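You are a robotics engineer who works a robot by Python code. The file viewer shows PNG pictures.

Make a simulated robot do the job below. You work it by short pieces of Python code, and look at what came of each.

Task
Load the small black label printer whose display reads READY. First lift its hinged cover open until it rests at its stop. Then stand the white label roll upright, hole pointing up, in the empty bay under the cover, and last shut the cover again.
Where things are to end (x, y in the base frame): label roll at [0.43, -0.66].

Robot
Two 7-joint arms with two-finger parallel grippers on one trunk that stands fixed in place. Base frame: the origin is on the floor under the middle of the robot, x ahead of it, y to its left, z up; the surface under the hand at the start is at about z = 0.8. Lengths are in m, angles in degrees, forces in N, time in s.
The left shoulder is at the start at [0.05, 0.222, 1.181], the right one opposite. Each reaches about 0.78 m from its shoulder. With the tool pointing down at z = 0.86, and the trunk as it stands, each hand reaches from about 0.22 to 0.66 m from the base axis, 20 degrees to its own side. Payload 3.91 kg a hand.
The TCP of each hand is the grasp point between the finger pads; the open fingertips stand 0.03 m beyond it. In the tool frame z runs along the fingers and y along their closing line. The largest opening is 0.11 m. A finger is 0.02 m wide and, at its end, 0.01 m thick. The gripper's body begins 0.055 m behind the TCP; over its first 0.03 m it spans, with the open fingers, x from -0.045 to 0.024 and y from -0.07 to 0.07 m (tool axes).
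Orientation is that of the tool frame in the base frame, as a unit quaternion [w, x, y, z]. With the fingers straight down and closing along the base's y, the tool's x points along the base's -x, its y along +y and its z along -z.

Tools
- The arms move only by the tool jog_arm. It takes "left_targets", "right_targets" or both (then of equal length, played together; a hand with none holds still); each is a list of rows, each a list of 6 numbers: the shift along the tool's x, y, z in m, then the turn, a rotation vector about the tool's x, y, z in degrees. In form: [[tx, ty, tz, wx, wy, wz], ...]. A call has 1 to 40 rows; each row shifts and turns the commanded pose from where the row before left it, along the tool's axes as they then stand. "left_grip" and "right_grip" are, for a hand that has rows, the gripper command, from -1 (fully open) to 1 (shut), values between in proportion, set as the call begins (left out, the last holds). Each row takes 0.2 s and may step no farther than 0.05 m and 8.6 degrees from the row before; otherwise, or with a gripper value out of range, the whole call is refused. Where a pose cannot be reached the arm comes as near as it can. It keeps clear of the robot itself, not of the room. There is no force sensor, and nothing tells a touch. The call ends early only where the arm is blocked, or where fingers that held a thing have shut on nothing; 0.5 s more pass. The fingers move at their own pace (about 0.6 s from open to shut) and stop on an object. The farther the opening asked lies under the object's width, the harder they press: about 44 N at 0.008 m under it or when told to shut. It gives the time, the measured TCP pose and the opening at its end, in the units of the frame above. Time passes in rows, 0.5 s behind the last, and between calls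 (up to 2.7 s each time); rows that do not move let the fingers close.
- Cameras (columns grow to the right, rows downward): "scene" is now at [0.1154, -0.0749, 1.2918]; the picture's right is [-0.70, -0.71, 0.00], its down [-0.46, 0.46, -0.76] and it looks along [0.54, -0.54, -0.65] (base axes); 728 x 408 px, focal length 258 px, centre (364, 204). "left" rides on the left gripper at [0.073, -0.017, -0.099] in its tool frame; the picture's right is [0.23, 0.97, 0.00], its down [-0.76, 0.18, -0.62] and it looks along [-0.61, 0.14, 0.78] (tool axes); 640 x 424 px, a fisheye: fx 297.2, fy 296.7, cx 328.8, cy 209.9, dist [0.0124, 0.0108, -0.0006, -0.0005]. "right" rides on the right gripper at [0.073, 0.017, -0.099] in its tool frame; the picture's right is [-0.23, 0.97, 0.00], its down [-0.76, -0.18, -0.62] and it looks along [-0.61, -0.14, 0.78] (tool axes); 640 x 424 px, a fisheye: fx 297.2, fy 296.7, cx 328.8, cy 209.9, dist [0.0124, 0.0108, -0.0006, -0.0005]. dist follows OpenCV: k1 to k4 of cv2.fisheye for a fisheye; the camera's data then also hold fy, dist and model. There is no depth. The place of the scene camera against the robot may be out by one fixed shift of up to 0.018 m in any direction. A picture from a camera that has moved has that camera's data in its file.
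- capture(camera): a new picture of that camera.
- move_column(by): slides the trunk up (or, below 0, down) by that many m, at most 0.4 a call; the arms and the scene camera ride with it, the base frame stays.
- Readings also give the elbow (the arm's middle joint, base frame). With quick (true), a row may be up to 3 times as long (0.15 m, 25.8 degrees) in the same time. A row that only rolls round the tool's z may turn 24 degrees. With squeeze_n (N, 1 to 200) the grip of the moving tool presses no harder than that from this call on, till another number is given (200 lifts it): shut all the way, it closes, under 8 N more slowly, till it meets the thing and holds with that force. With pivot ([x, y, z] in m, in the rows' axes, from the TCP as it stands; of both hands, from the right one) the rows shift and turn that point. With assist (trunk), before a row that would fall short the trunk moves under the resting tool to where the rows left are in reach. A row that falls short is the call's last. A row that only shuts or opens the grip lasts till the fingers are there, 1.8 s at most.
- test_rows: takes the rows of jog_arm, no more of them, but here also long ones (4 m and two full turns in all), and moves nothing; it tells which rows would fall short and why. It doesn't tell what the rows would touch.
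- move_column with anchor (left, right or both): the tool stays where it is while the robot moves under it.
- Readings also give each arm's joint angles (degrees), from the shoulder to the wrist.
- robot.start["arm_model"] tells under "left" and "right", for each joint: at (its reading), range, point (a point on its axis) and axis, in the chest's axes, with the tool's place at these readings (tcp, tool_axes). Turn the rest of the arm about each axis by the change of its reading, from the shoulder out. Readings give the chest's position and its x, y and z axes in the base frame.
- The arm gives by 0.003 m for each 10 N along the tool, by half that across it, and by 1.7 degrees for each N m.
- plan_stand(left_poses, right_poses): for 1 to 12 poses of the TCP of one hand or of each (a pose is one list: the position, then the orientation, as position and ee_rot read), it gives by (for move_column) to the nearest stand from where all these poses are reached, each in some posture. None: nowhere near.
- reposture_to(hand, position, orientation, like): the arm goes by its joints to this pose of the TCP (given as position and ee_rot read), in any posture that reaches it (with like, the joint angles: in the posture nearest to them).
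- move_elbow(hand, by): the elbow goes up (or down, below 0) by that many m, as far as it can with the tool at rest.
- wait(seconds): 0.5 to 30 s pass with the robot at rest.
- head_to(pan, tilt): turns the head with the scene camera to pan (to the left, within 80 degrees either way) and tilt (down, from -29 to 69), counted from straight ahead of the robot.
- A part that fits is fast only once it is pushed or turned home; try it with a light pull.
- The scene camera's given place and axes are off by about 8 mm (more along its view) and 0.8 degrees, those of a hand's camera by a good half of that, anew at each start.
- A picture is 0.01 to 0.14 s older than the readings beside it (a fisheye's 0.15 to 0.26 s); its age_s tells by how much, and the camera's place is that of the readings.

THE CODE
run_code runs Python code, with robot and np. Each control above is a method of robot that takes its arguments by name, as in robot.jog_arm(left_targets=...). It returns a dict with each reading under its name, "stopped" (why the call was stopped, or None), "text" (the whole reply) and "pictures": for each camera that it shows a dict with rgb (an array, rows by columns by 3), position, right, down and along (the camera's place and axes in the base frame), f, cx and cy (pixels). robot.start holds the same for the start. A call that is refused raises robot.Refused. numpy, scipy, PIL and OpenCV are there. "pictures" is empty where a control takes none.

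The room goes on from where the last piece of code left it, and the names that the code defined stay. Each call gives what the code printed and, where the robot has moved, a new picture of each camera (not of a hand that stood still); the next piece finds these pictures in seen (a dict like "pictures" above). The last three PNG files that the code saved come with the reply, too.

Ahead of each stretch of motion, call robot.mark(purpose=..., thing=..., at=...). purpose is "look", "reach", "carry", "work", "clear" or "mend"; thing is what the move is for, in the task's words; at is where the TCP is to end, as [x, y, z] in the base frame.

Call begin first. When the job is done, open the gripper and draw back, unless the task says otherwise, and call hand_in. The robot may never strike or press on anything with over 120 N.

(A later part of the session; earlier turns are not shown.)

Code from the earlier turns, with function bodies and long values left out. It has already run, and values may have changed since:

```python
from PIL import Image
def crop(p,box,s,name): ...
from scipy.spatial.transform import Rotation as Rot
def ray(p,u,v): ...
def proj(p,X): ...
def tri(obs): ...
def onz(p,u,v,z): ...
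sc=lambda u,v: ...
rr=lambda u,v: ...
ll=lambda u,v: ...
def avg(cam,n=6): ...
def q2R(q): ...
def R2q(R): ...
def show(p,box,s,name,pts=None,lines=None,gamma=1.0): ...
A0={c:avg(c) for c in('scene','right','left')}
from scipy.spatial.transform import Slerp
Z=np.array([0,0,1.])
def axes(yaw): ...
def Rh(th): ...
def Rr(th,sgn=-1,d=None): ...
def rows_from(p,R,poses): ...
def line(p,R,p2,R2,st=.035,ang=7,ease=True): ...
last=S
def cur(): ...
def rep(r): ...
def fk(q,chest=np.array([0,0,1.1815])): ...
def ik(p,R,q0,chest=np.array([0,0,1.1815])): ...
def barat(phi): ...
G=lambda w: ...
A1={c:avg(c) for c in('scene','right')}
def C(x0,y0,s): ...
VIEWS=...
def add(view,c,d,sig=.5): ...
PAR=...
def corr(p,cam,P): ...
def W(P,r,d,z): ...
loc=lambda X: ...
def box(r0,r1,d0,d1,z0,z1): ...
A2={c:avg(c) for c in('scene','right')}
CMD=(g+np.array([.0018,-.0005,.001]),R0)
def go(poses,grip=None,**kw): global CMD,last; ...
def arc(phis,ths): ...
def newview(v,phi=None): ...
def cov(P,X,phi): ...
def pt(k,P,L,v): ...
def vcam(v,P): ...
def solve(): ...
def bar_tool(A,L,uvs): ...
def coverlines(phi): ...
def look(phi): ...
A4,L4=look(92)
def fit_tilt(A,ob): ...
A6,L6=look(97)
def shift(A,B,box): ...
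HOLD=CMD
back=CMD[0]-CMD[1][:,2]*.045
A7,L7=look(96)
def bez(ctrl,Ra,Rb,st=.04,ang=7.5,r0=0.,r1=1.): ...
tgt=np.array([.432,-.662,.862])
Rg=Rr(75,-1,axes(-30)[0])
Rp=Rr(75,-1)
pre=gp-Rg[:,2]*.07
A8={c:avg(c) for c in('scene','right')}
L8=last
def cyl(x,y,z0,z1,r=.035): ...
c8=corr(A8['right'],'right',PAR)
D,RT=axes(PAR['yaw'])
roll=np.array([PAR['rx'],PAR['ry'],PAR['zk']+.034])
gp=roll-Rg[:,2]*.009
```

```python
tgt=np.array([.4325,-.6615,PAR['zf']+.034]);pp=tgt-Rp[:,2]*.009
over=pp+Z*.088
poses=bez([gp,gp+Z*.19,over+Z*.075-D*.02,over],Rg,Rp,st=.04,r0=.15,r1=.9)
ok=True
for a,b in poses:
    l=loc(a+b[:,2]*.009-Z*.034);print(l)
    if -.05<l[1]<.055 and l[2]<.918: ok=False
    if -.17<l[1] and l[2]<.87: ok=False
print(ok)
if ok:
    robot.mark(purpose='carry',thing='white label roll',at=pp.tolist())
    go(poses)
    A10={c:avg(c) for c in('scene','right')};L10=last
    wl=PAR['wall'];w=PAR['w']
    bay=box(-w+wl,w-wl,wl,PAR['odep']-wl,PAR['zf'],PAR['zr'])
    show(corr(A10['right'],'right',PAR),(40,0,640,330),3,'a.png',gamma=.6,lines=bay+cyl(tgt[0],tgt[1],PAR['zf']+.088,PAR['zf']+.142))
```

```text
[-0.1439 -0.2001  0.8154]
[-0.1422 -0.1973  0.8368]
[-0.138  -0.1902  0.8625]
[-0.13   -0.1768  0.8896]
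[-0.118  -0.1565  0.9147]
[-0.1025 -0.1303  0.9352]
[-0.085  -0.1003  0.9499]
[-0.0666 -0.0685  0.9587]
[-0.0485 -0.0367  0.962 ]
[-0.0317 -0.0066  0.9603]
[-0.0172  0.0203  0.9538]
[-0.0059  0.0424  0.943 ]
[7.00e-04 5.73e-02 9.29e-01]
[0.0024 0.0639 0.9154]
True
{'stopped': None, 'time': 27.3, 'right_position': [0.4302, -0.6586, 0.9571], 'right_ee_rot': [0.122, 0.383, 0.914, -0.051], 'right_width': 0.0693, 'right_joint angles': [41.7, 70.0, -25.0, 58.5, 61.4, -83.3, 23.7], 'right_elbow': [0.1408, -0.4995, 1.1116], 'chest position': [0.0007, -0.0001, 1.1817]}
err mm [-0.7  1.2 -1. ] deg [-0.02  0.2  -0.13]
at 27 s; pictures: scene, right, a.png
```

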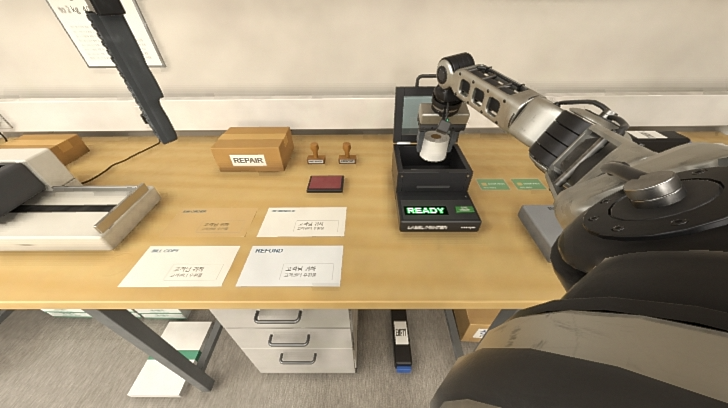

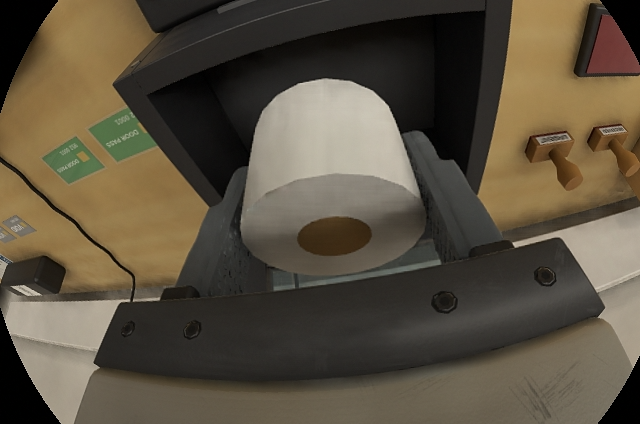

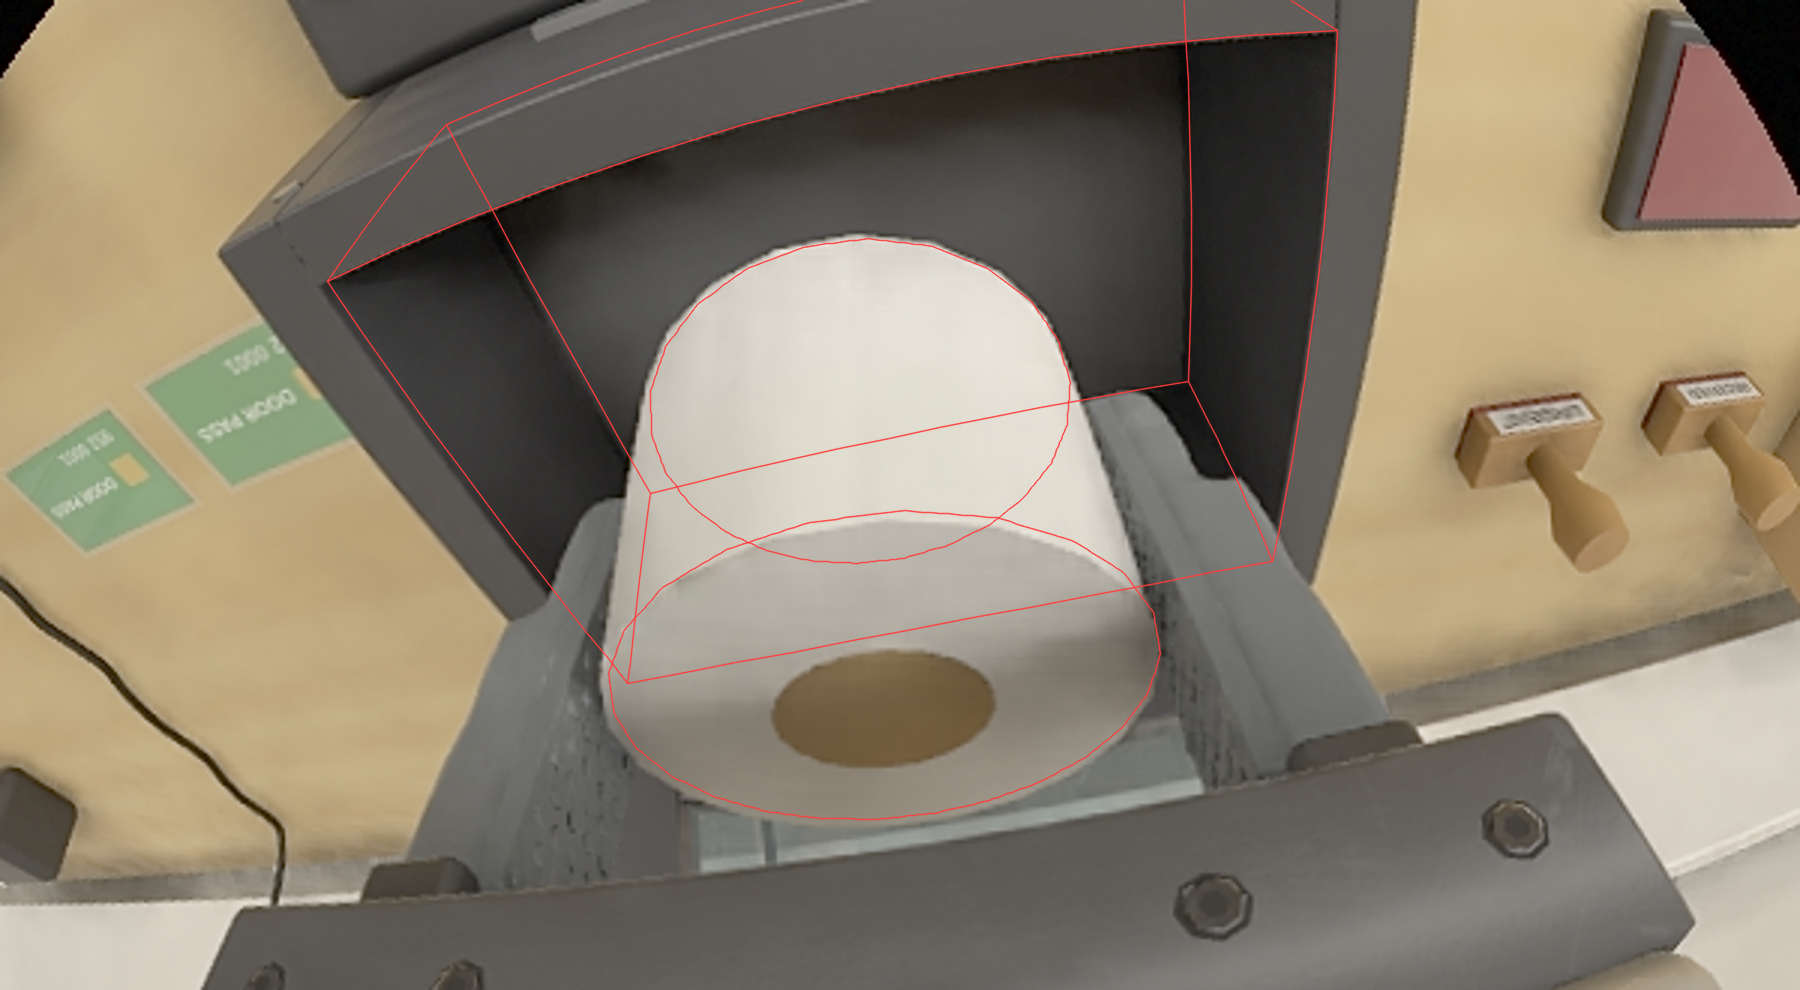

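```python
robot.mark(purpose='carry',thing='white label roll',at=pp.tolist())
go([(pp+Z*h,Rp) for h in(.076,.058,.040,.024,.012,.005,.0015,0)])
A11={c:avg(c) for c in('scene','right')};L11=last
show(corr(A11['right'],'right',PAR),(40,0,640,330),3,'a.png',gamma=.6,lines=bay+cyl(tgt[0],tgt[1],PAR['zf'],PAR['zf']+.054))
```

```text
{'stopped': None, 'time': 29.1, 'right_position': [0.4313, -0.6599, 0.872], 'right_ee_rot': [0.123, 0.383, 0.914, -0.052], 'right_width': 0.0693, 'right_joint angles': [35.2, 64.5, -25.5, 51.3, 60.6, -72.1, 21.7], 'right_elbow': [0.1419, -0.4863, 1.0816], 'chest position': [0.0004, 0.0005, 1.1818]}
err mm [ 0.4 -0.1  1.9] deg [-0.08  0.35 -0.12]
at 29 s; pictures: scene, right, a.png
```

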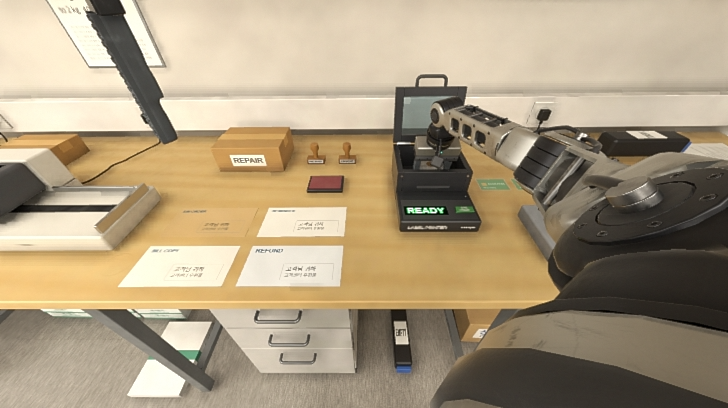

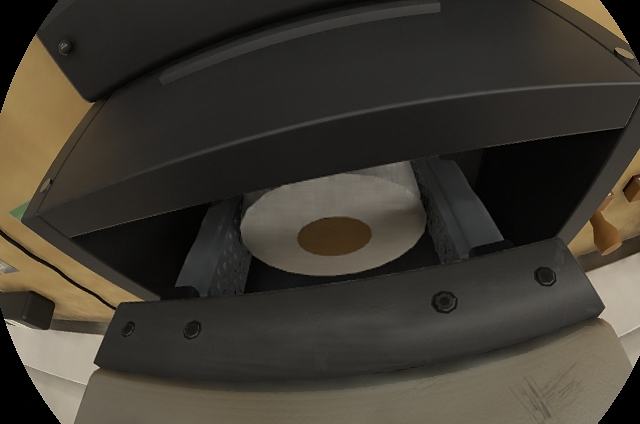

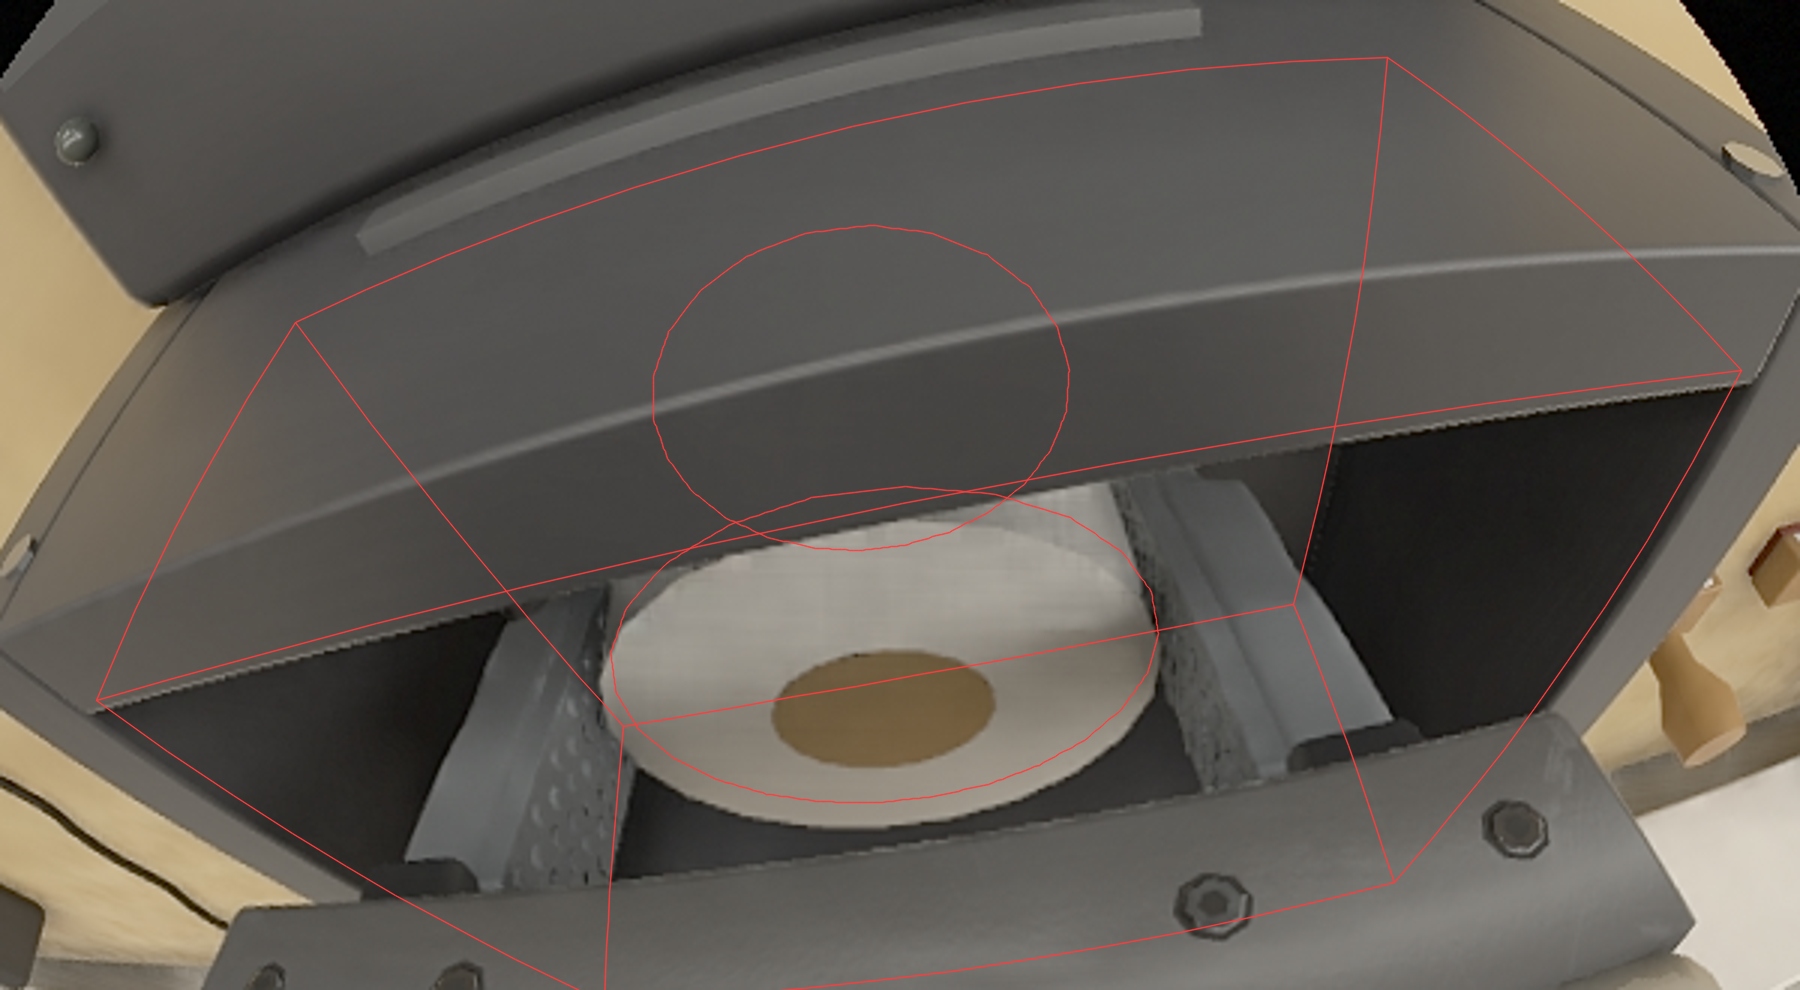

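```python
up=pp+Z*.10-D*.008
robot.mark(purpose='clear',thing='white label roll',at=up.tolist())
go([CMD]*4+line(*CMD,up,Rp,st=.026),grip=G(.09))
A12={c:avg(c) for c in('scene','right')};L12=last
show(corr(A12['right'],'right',PAR),(40,0,640,330),3,'a.png',gamma=.6,lines=bay+cyl(tgt[0],tgt[1],PAR['zf'],PAR['zf']+.054))
```

```text
{'stopped': None, 'time': 31.6, 'right_position': [0.4244, -0.6551, 0.9705], 'right_ee_rot': [0.123, 0.383, 0.914, -0.052], 'right_width': 0.0901, 'right_joint angles': [41.0, 72.5, -25.3, 61.8, 63.5, -84.4, 25.4], 'right_elbow': [0.13, -0.504, 1.1203], 'chest position': [0.0006, 0.0001, 1.1816]}
err mm [-0.8 -0.9  0.4] deg [-0.08  0.35 -0.12]
at 32 s; pictures: scene, right, a.png
```

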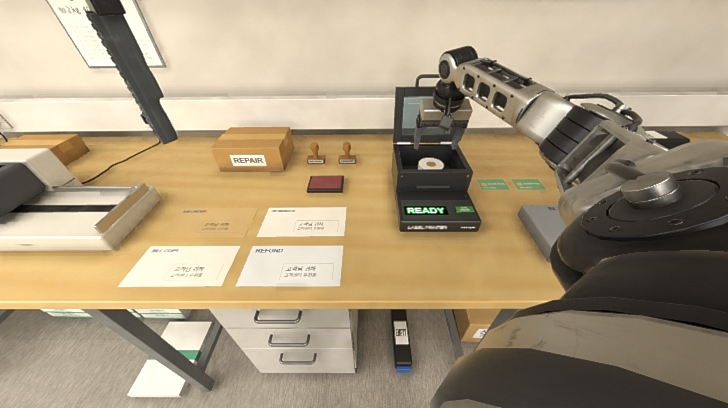

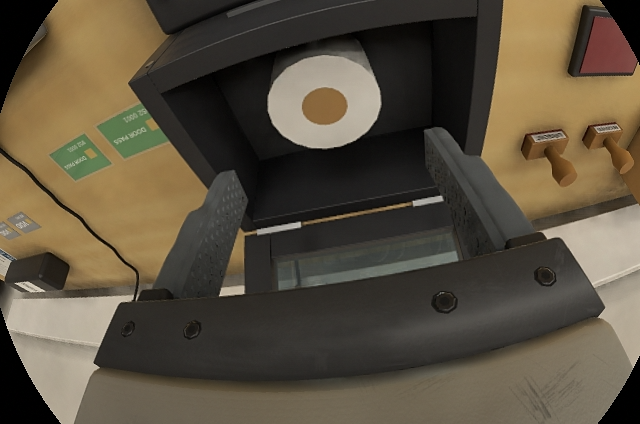

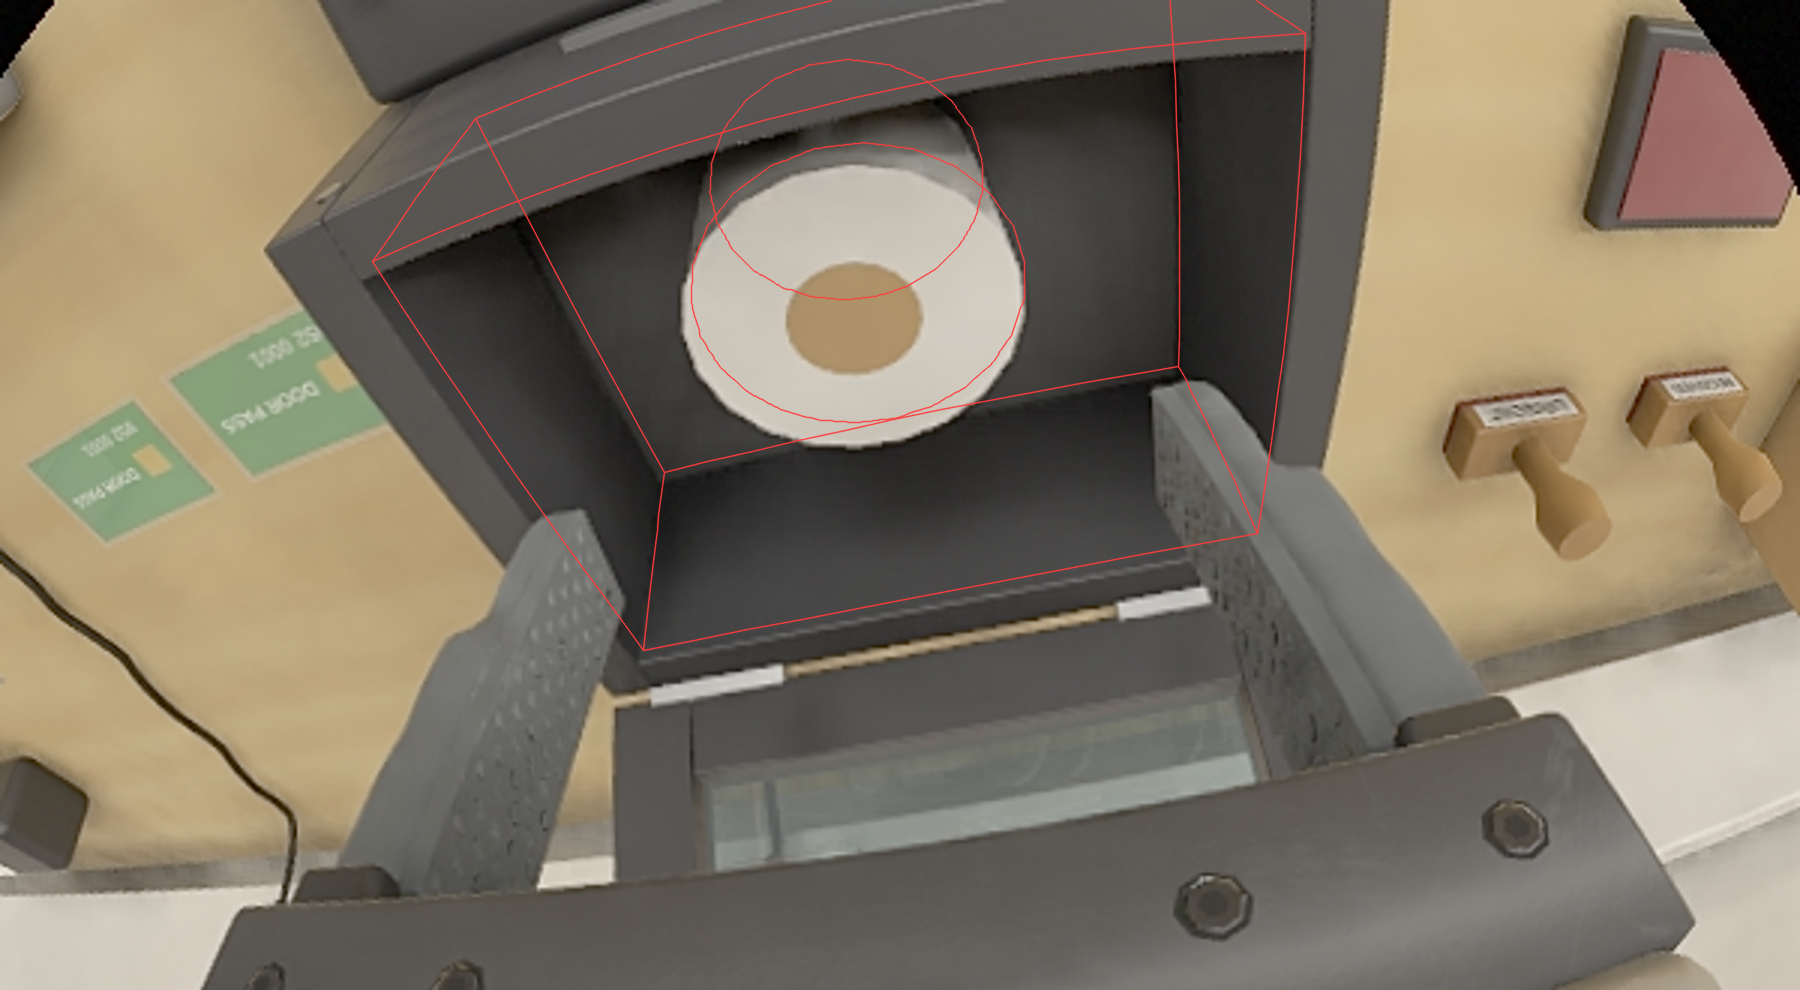

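```python
c12=corr(A12['right'],'right',PAR)
print('roll',onz(c12,*C(40,0,3)(853,320),PAR['zf']+.056))
poses=bez([up,up+Z*.09-D*.01,back-HOLD[1][:,2]*.06,back],Rp,HOLD[1],st=.035,r0=0,r1=.88)
hp=np.array([[x,y,z] for x in(-.06,.024) for y in(-.075,.075) for z in(-.055,-.11)]+[[x,y,.03] for x in(-.01,.01) for y in(-.03,.03)]+[[.10,y,-.09] for y in(-.01,.045)])
cp=np.array([cov(PAR,W(PAR,r,d,PAR['zt']-PAR['th']),98) for r in np.linspace(-.1,.1,21) for d in np.linspace(-.033,.158,20)])
cl=[np.linalg.norm((a+hp@b.T)[:,None]-cp,axis=2).min() for a,b in poses];print(np.round(cl,3))
t=robot.test_rows(right_targets=rows_from(*CMD,poses+[HOLD]))['text'];print(t)
if min(cl)>.02 and 'every row' in t:
    robot.mark(purpose='reach',thing='handle of the printer cover',at=HOLD[0].tolist())
    go(poses,grip=G(.023),squeeze_n=8)
    A13={c:avg(c) for c in('scene','right')};L13=last
    show(A7['right'],(240,0,540,280),4,'a.png',gamma=.6);show(A13['right'],(240,0,540,280),4,'b.png',gamma=.6)
```

```text
roll [ 0.4338 -0.6662  0.8834]
[0.084 0.084 0.083 0.083 0.082 0.083 0.086 0.081 0.076 0.07  0.063 0.056
 0.052 0.051 0.049 0.047 0.043 0.035 0.031]
every row is in reach
{'stopped': None, 'time': 35.8, 'right_position': [0.4993, -0.7254, 1.1251], 'right_ee_rot': [0.156, -0.344, 0.842, -0.385], 'right_width': 0.0272, 'right_joint angles': [63.9, 69.6, -30.4, 56.5, 43.6, -67.0, -68.1], 'right_elbow': [0.158, -0.4994, 1.1478], 'chest position': [0.0006, 0.0001, 1.1816]}
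err mm [ 0.6 -1.5 -0.4] deg [-0.03 -0.29 -0.08]
at 36 s; pictures: scene, right, a.png, b.png
```

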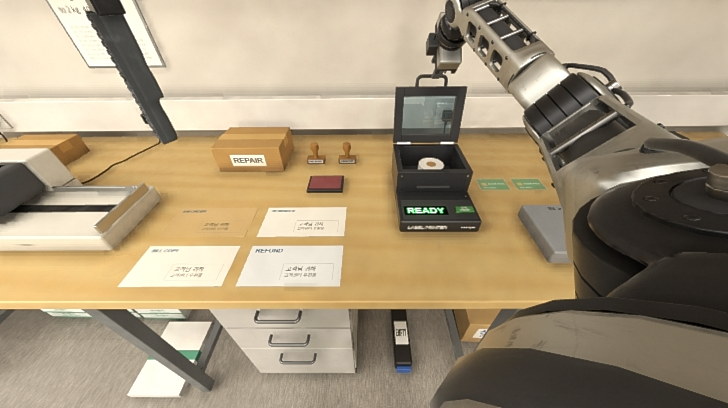

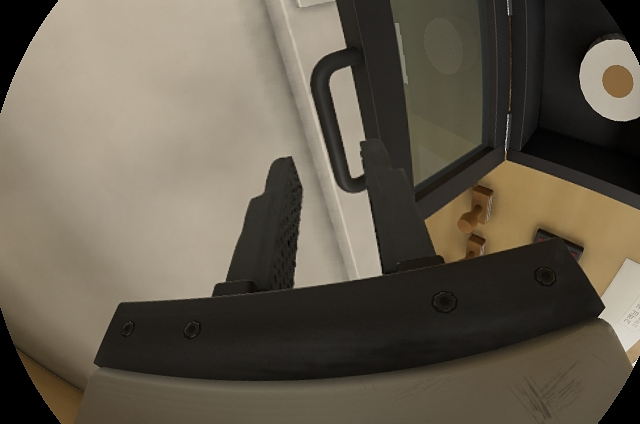

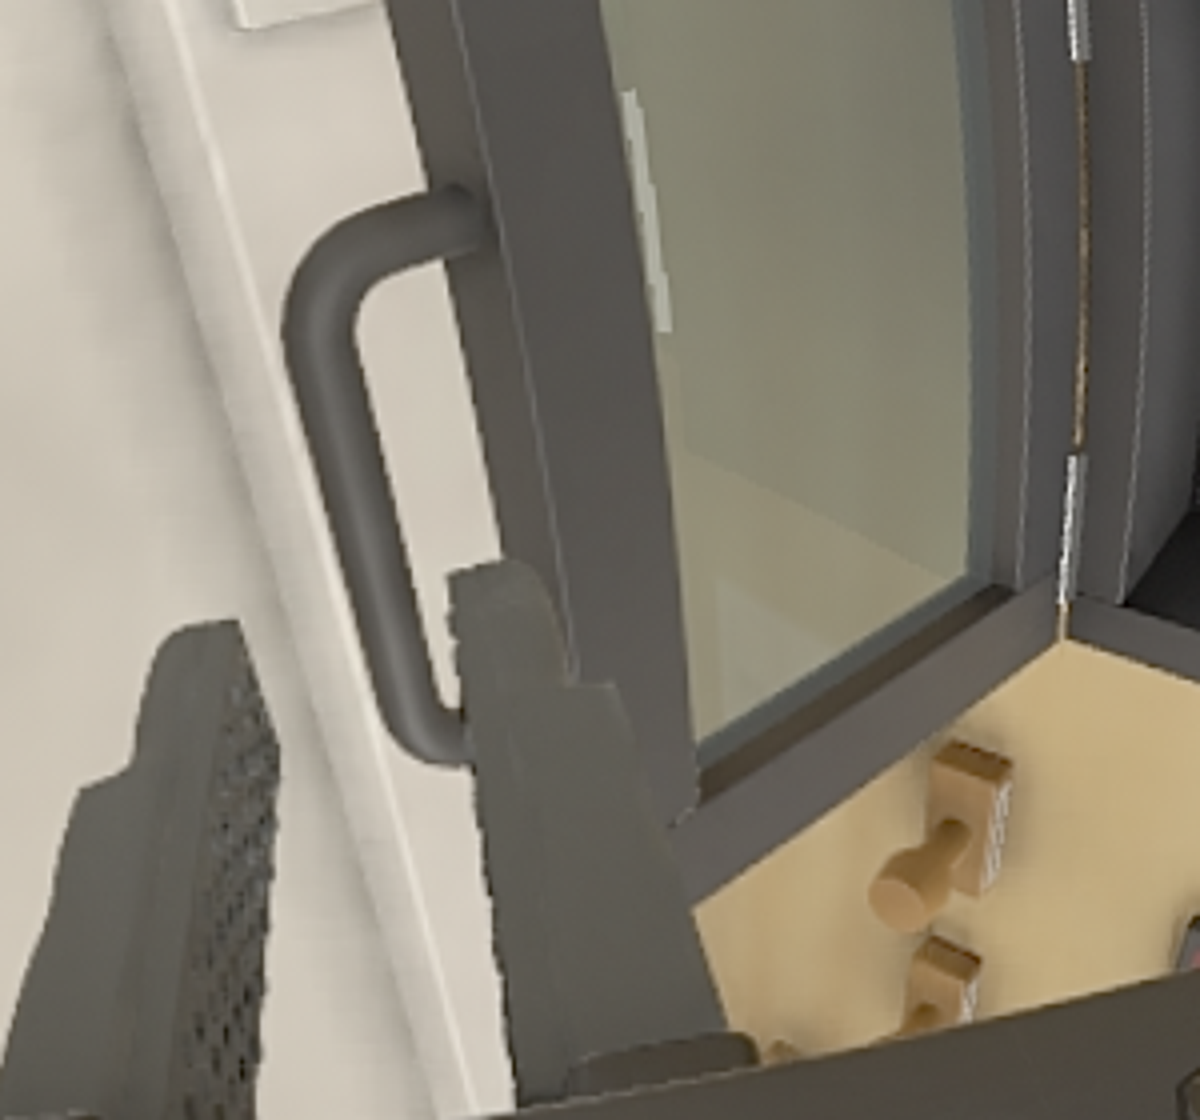

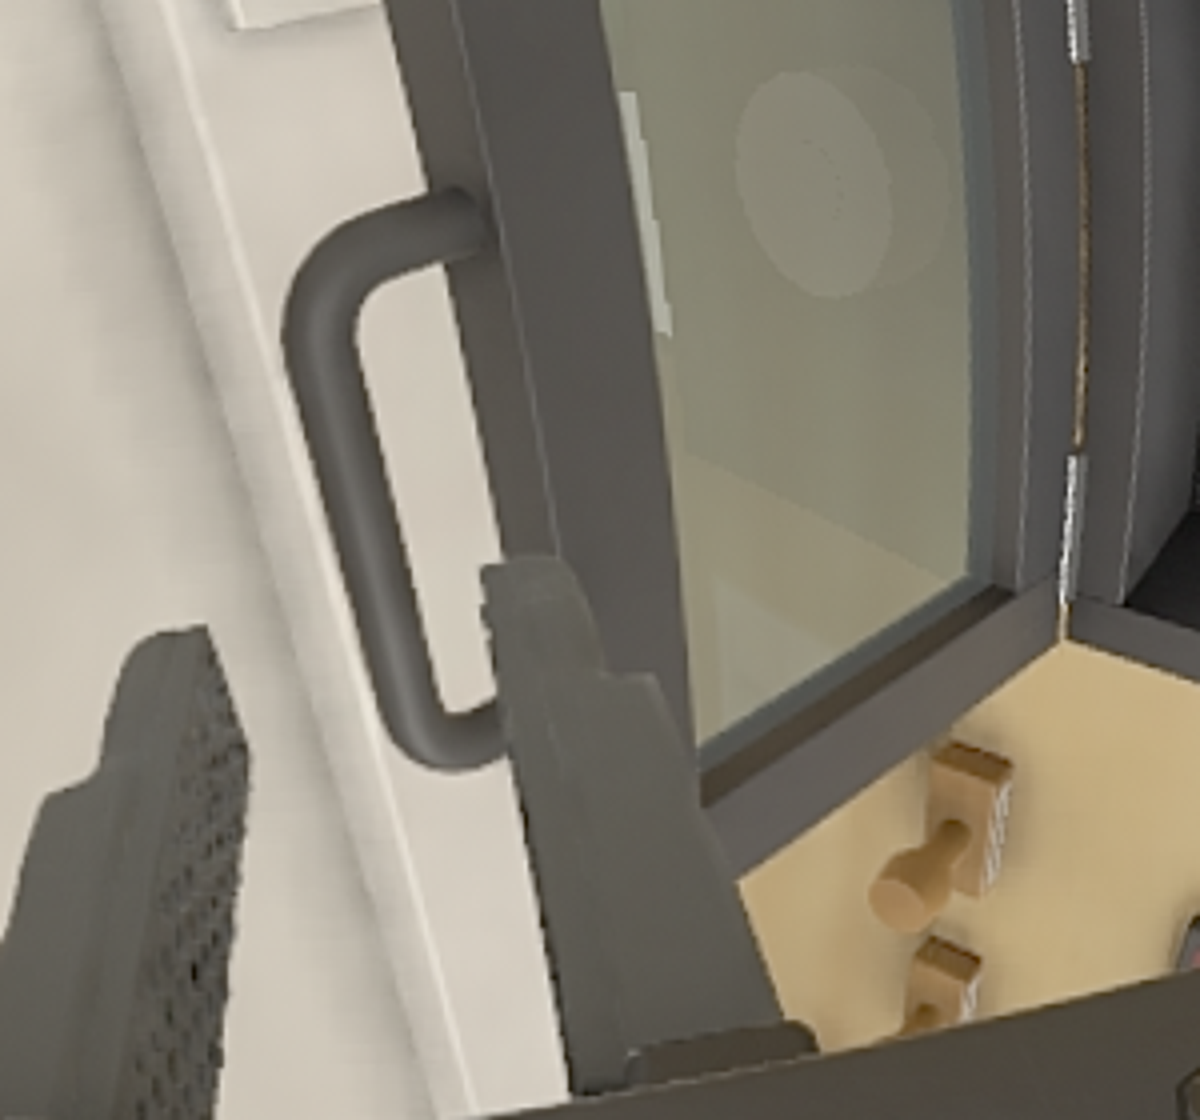

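```python
h2=arc([96.5],[41.1])[0]
robot.mark(purpose='reach',thing='handle of the printer cover',at=h2[0].tolist())
go(line(*CMD,*h2,st=.014),grip=G(.020))
go([CMD],grip=1,squeeze_n=8)
A14={c:avg(c) for c in('scene','right')};L14=last
print(shift(A7,A14,(398,200,486,236)),shift(A7,A14,(250,200,350,290)))
show(A6['right'],(240,0,540,280),4,'a.png',gamma=.6);show(A14['right'],(240,0,540,280),4,'b.png',gamma=.6)
```

```text
{'stopped': None, 'time': 37.0, 'right_position': [0.5217, -0.7466, 1.0967], 'right_ee_rot': [0.157, -0.346, 0.842, -0.384], 'right_width': 0.0213, 'right_joint angles': [70.1, 62.4, -31.6, 40.5, 40.6, -59.5, -76.0], 'right_elbow': [0.1952, -0.4772, 1.1462], 'chest position': [0.0007, 0.0001, 1.1816]}
err mm [-0.   0.6  0.4] deg [-0.1  -0.08  0.03]
{'stopped': None, 'time': 38.1, 'right_position': [0.5197, -0.7466, 1.0952], 'right_ee_rot': [0.156, -0.345, 0.843, -0.382], 'right_width': 0.0097, 'right_joint angles': [70.4, 62.2, -31.6, 40.0, 40.5, -59.7, -75.9], 'right_elbow': [0.1976, -0.4823, 1.1477], 'chest position': [0.0005, 0.0001, 1.1815]}
err mm [-2.   0.6 -1.1] deg [ 0.16 -0.16 -0.09]
[ 0.11 -0.21] [-0.09 -0.27]
at 38 s; pictures: scene, right, a.png, b.png
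```

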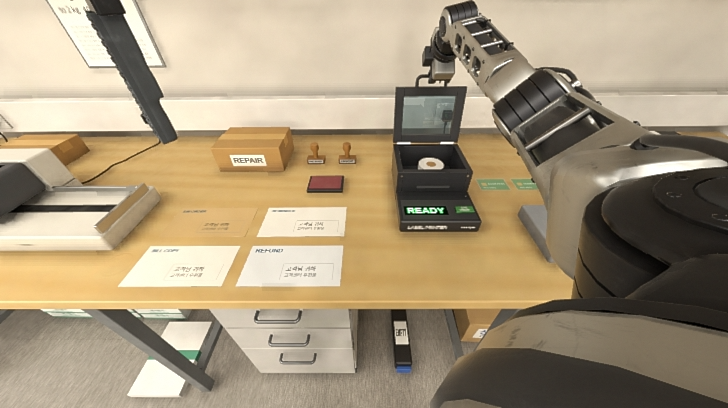

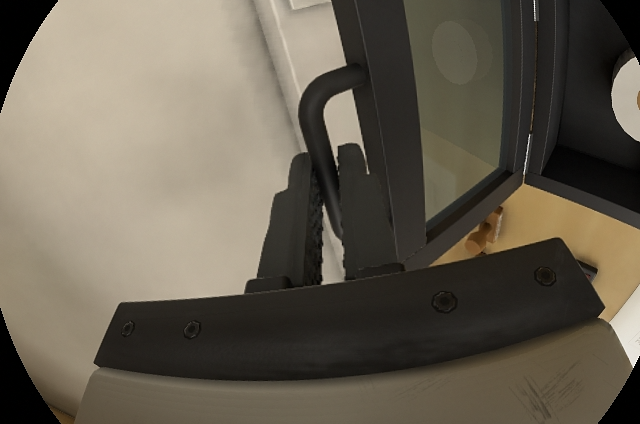

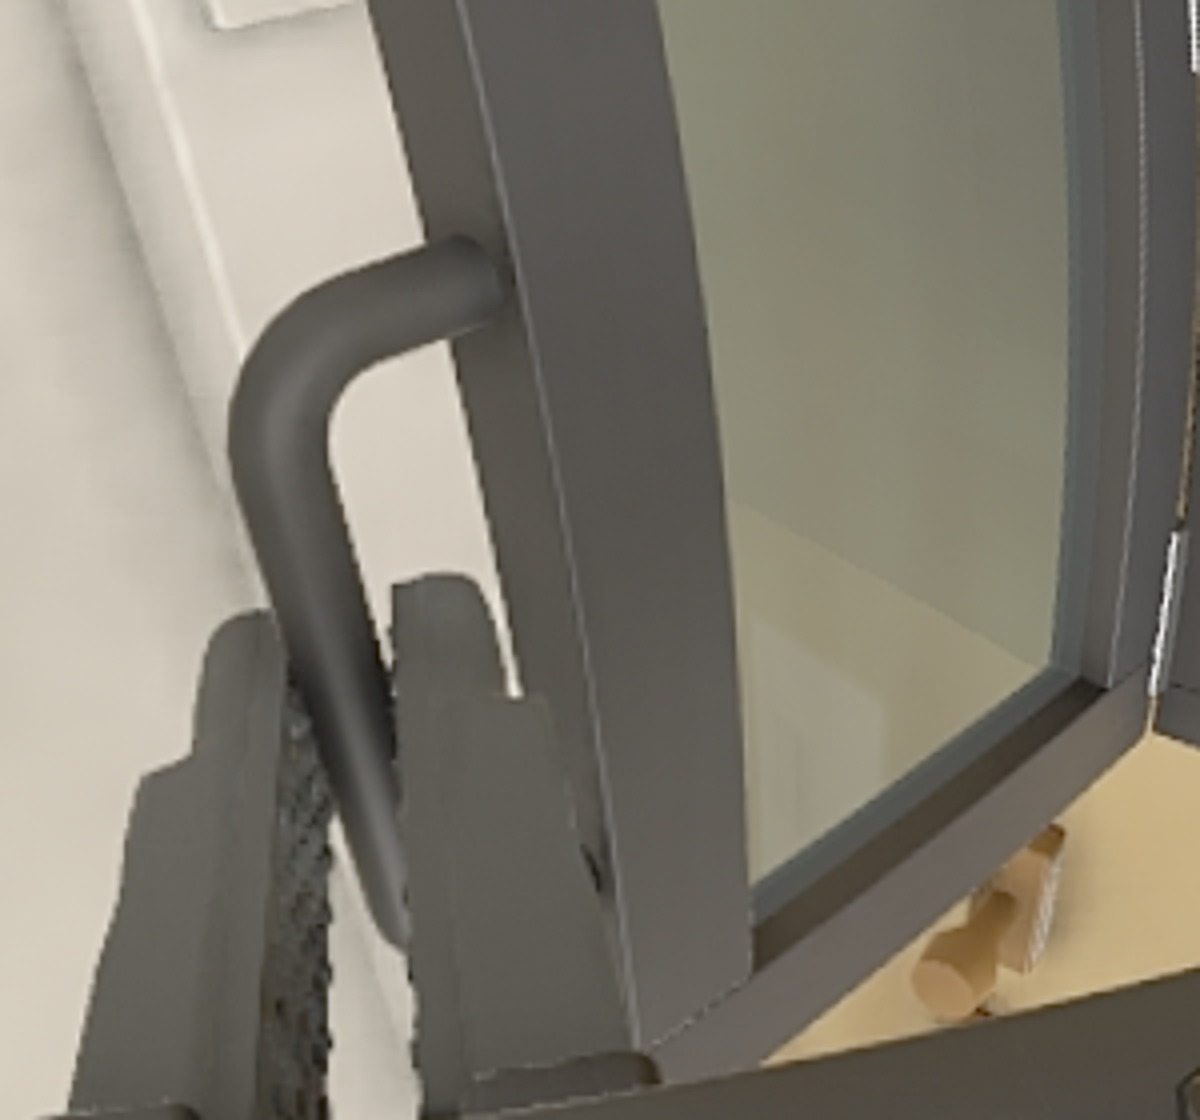

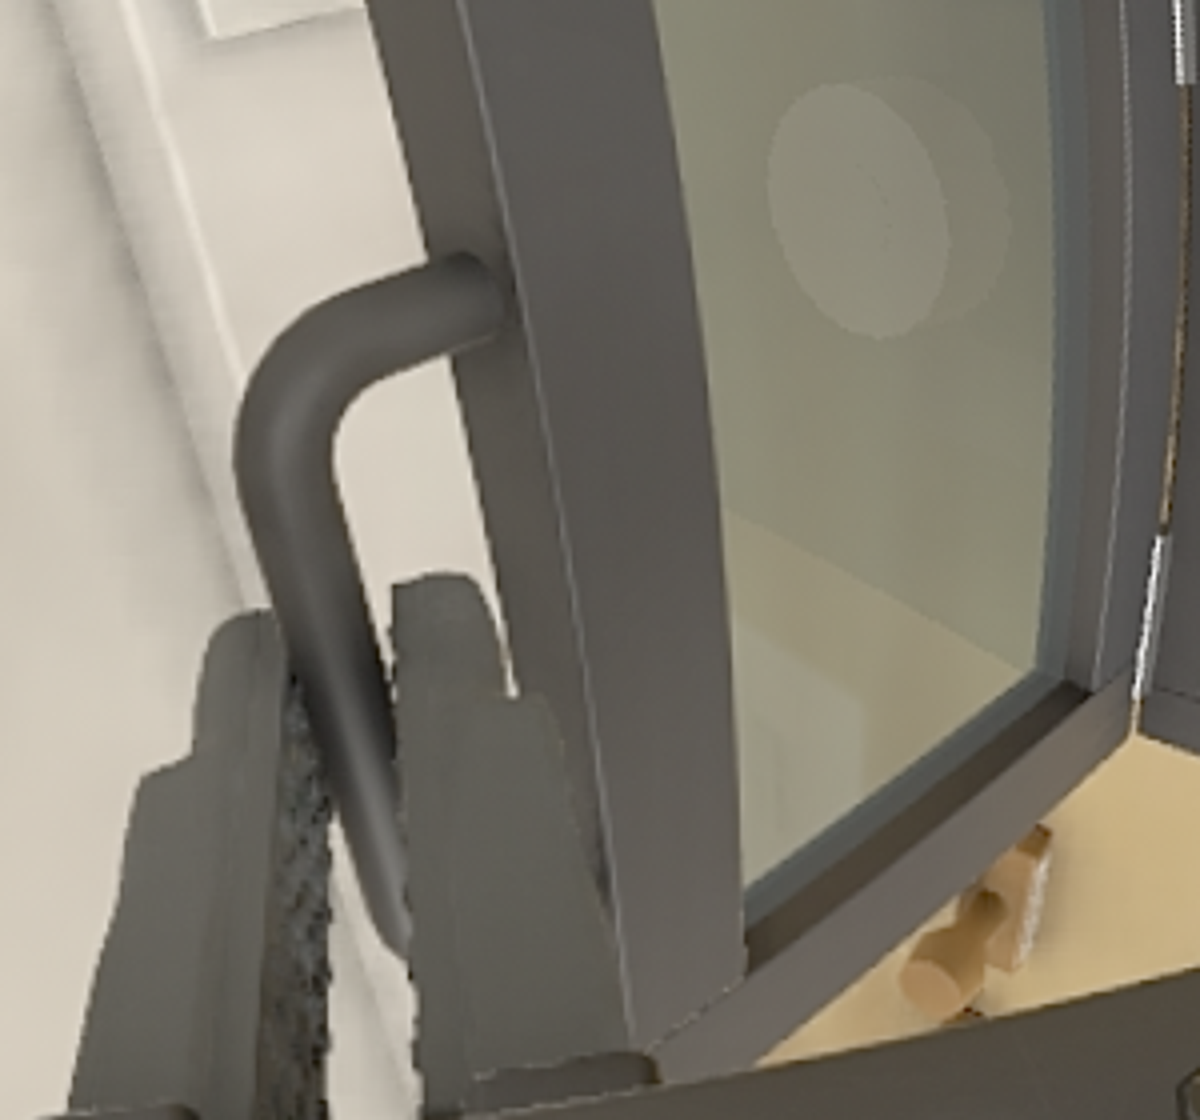

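```python
ph=np.r_[95,92,np.arange(87,11,-5.5),10.5,6.5,3.5,1.5,0,-.9]
poses=arc(ph,np.interp(ph,[0,52,92,96.5],[35,45,43,41.1]))
robot.mark(purpose='work',thing='hinged cover of the label printer',at=poses[-1][0].tolist())
go(poses)
A15={c:avg(c) for c in('scene','right')};L15=last
show(A2['right'],(140,0,540,300),3,'a.png',gamma=.6);show(A15['right'],(140,0,540,300),3,'b.png',gamma=.6)
```

```text
{'stopped': None, 'time': 42.8, 'right_position': [0.3602, -0.5846, 0.9221], 'right_ee_rot': [0.175, -0.339, 0.818, -0.43], 'right_width': 0.0098, 'right_joint angles': [34.6, 100.6, -74.3, 113.0, 7.2, -48.7, 24.4], 'right_elbow': [0.0323, -0.5167, 1.2159], 'chest position': [0.0005, 0.0002, 1.1821]}
err mm [ 0.4 -1.2  1.3] deg [-0.34 -0.02  0.35]
at 43 s; pictures: scene, right, a.png, b.png
```

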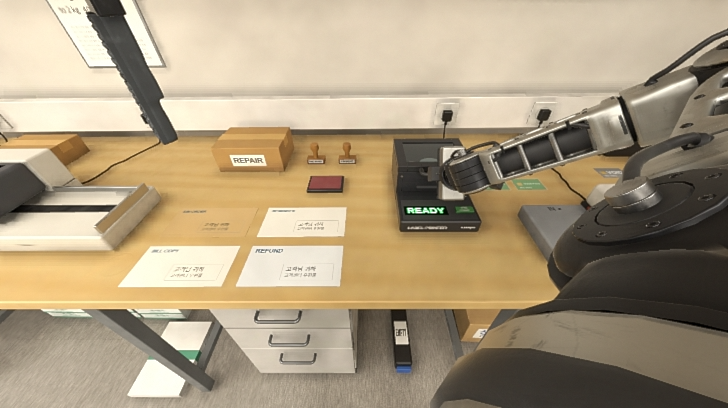

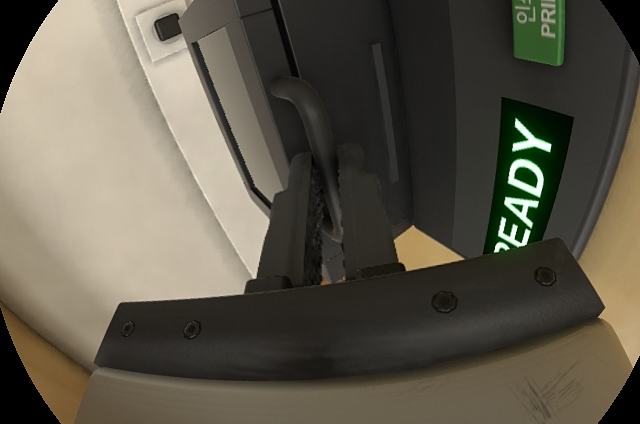

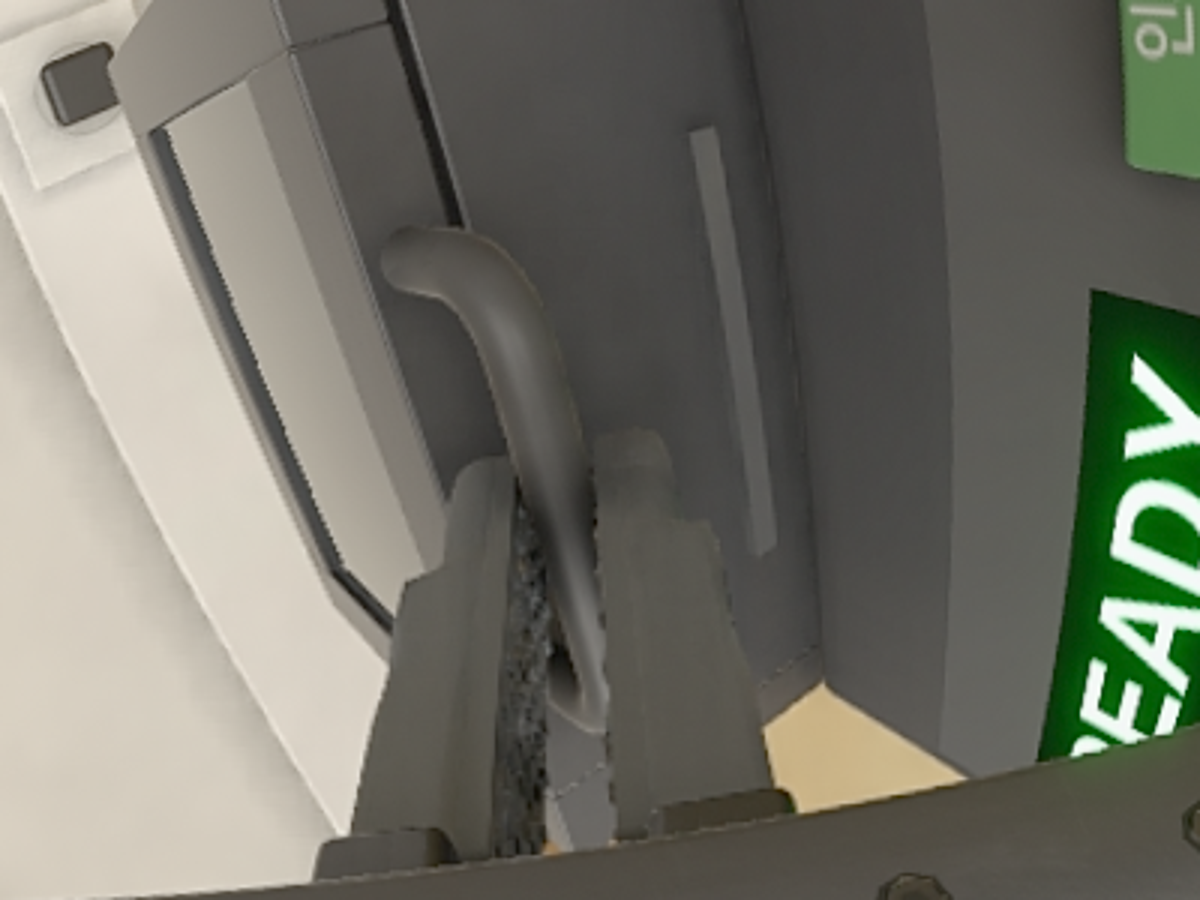

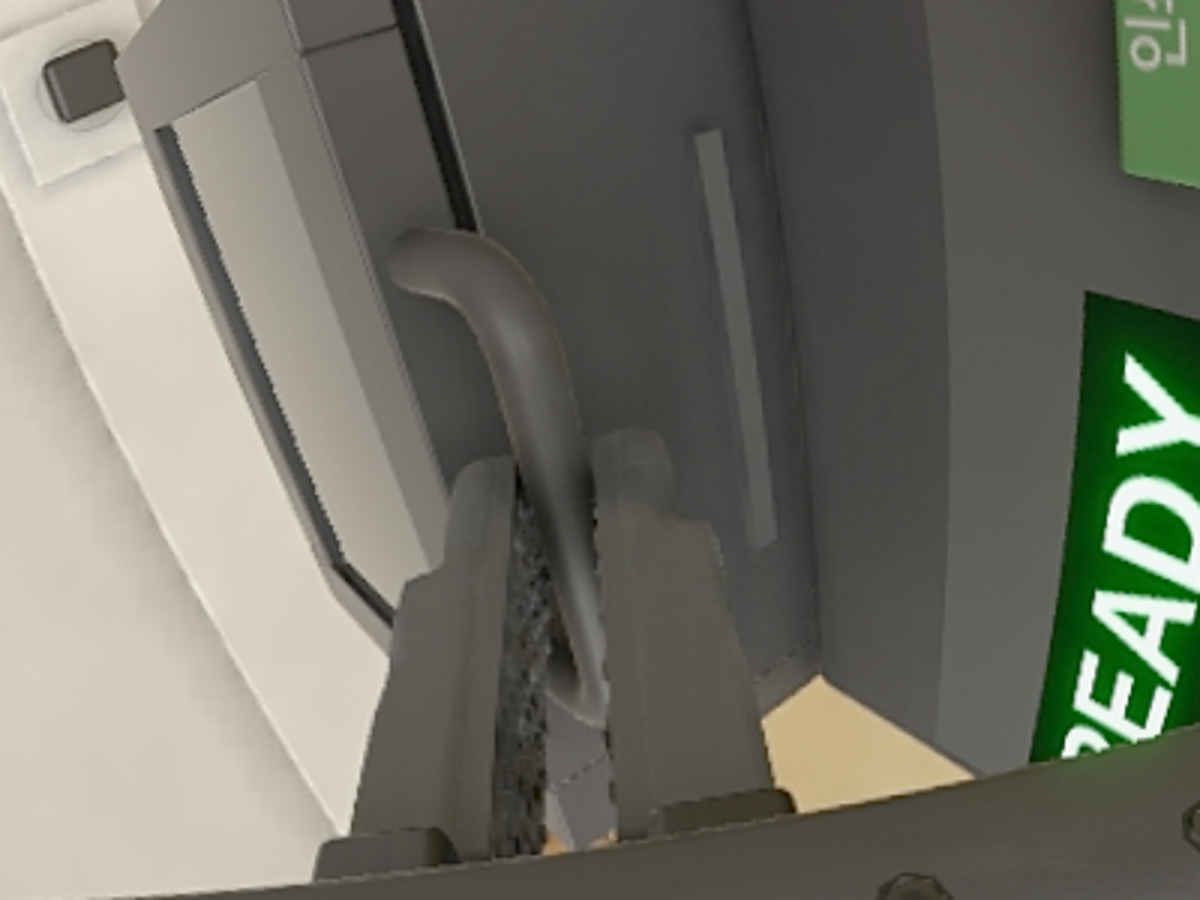

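```python
p,R=CMD
out=p-R[:,2]*.056;end=out-R[:,2]*.04+Z*.11
robot.mark(purpose='clear',thing='hinged cover of the label printer',at=end.tolist())
go([CMD]*3+line(p,R,out,R,st=.024),grip=G(.045))
A16=avg('right')
go(bez([out,out-R[:,2]*.035,end],R,Rh(45),st=.04),grip=-1,squeeze_n=200)
A17={c:avg(c) for c in('scene','right')}
print(shift(A0,A17,(398,200,486,236)),shift(A0,A17,(250,200,350,290)))
show(A1['right'],(200,0,440,230),4,'t1.png',gamma=.6);show(A16,(200,0,440,230),4,'t2.png',gamma=.6)
Image.fromarray(np.hstack([np.array(Image.open(f)) for f in('t1.png','t2.png')])).save('a.png')
show(A0['scene'],(380,125,500,240),7,'t1.png',gamma=.6);show(A17['scene'],(380,125,500,240),7,'t2.png',gamma=.6)
Image.fromarray(np.hstack([np.array(Image.open(f)) for f in('t1.png','t2.png')])).save('b.png')
import os;os.remove('t1.png');os.remove('t2.png')
```

```text
{'stopped': None, 'time': 44.7, 'right_position': [0.3273, -0.5503, 0.9521], 'right_ee_rot': [0.176, -0.336, 0.819, -0.43], 'right_width': 0.0449, 'right_joint angles': [34.9, 108.6, -74.9, 126.4, 7.2, -54.2, 27.3], 'right_elbow': [0.0109, -0.5111, 1.247], 'chest position': [0.0007, 0.0, 1.182]}
err mm [-0.2  0.5 -0.8] deg [-0.39 -0.09 -0.02]
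{'stopped': None, 'time': 46.1, 'right_position': [0.3029, -0.5256, 1.0848], 'right_ee_rot': [0.146, -0.35, 0.855, -0.354], 'right_width': 0.1098, 'right_joint angles': [32.1, 134.8, -49.8, 134.2, 58.9, -43.5, -1.5], 'right_elbow': [-0.0418, -0.4417, 1.3557], 'chest position': [0.0008, -0.0001, 1.1804]}
err mm [-1.6  1.9 -1.1] deg [-0.03 -0.   -0.15]
[-0.31 -0.32] [-0.05 -0.17]
at 46 s; pictures: scene, right, a.png, b.png
```

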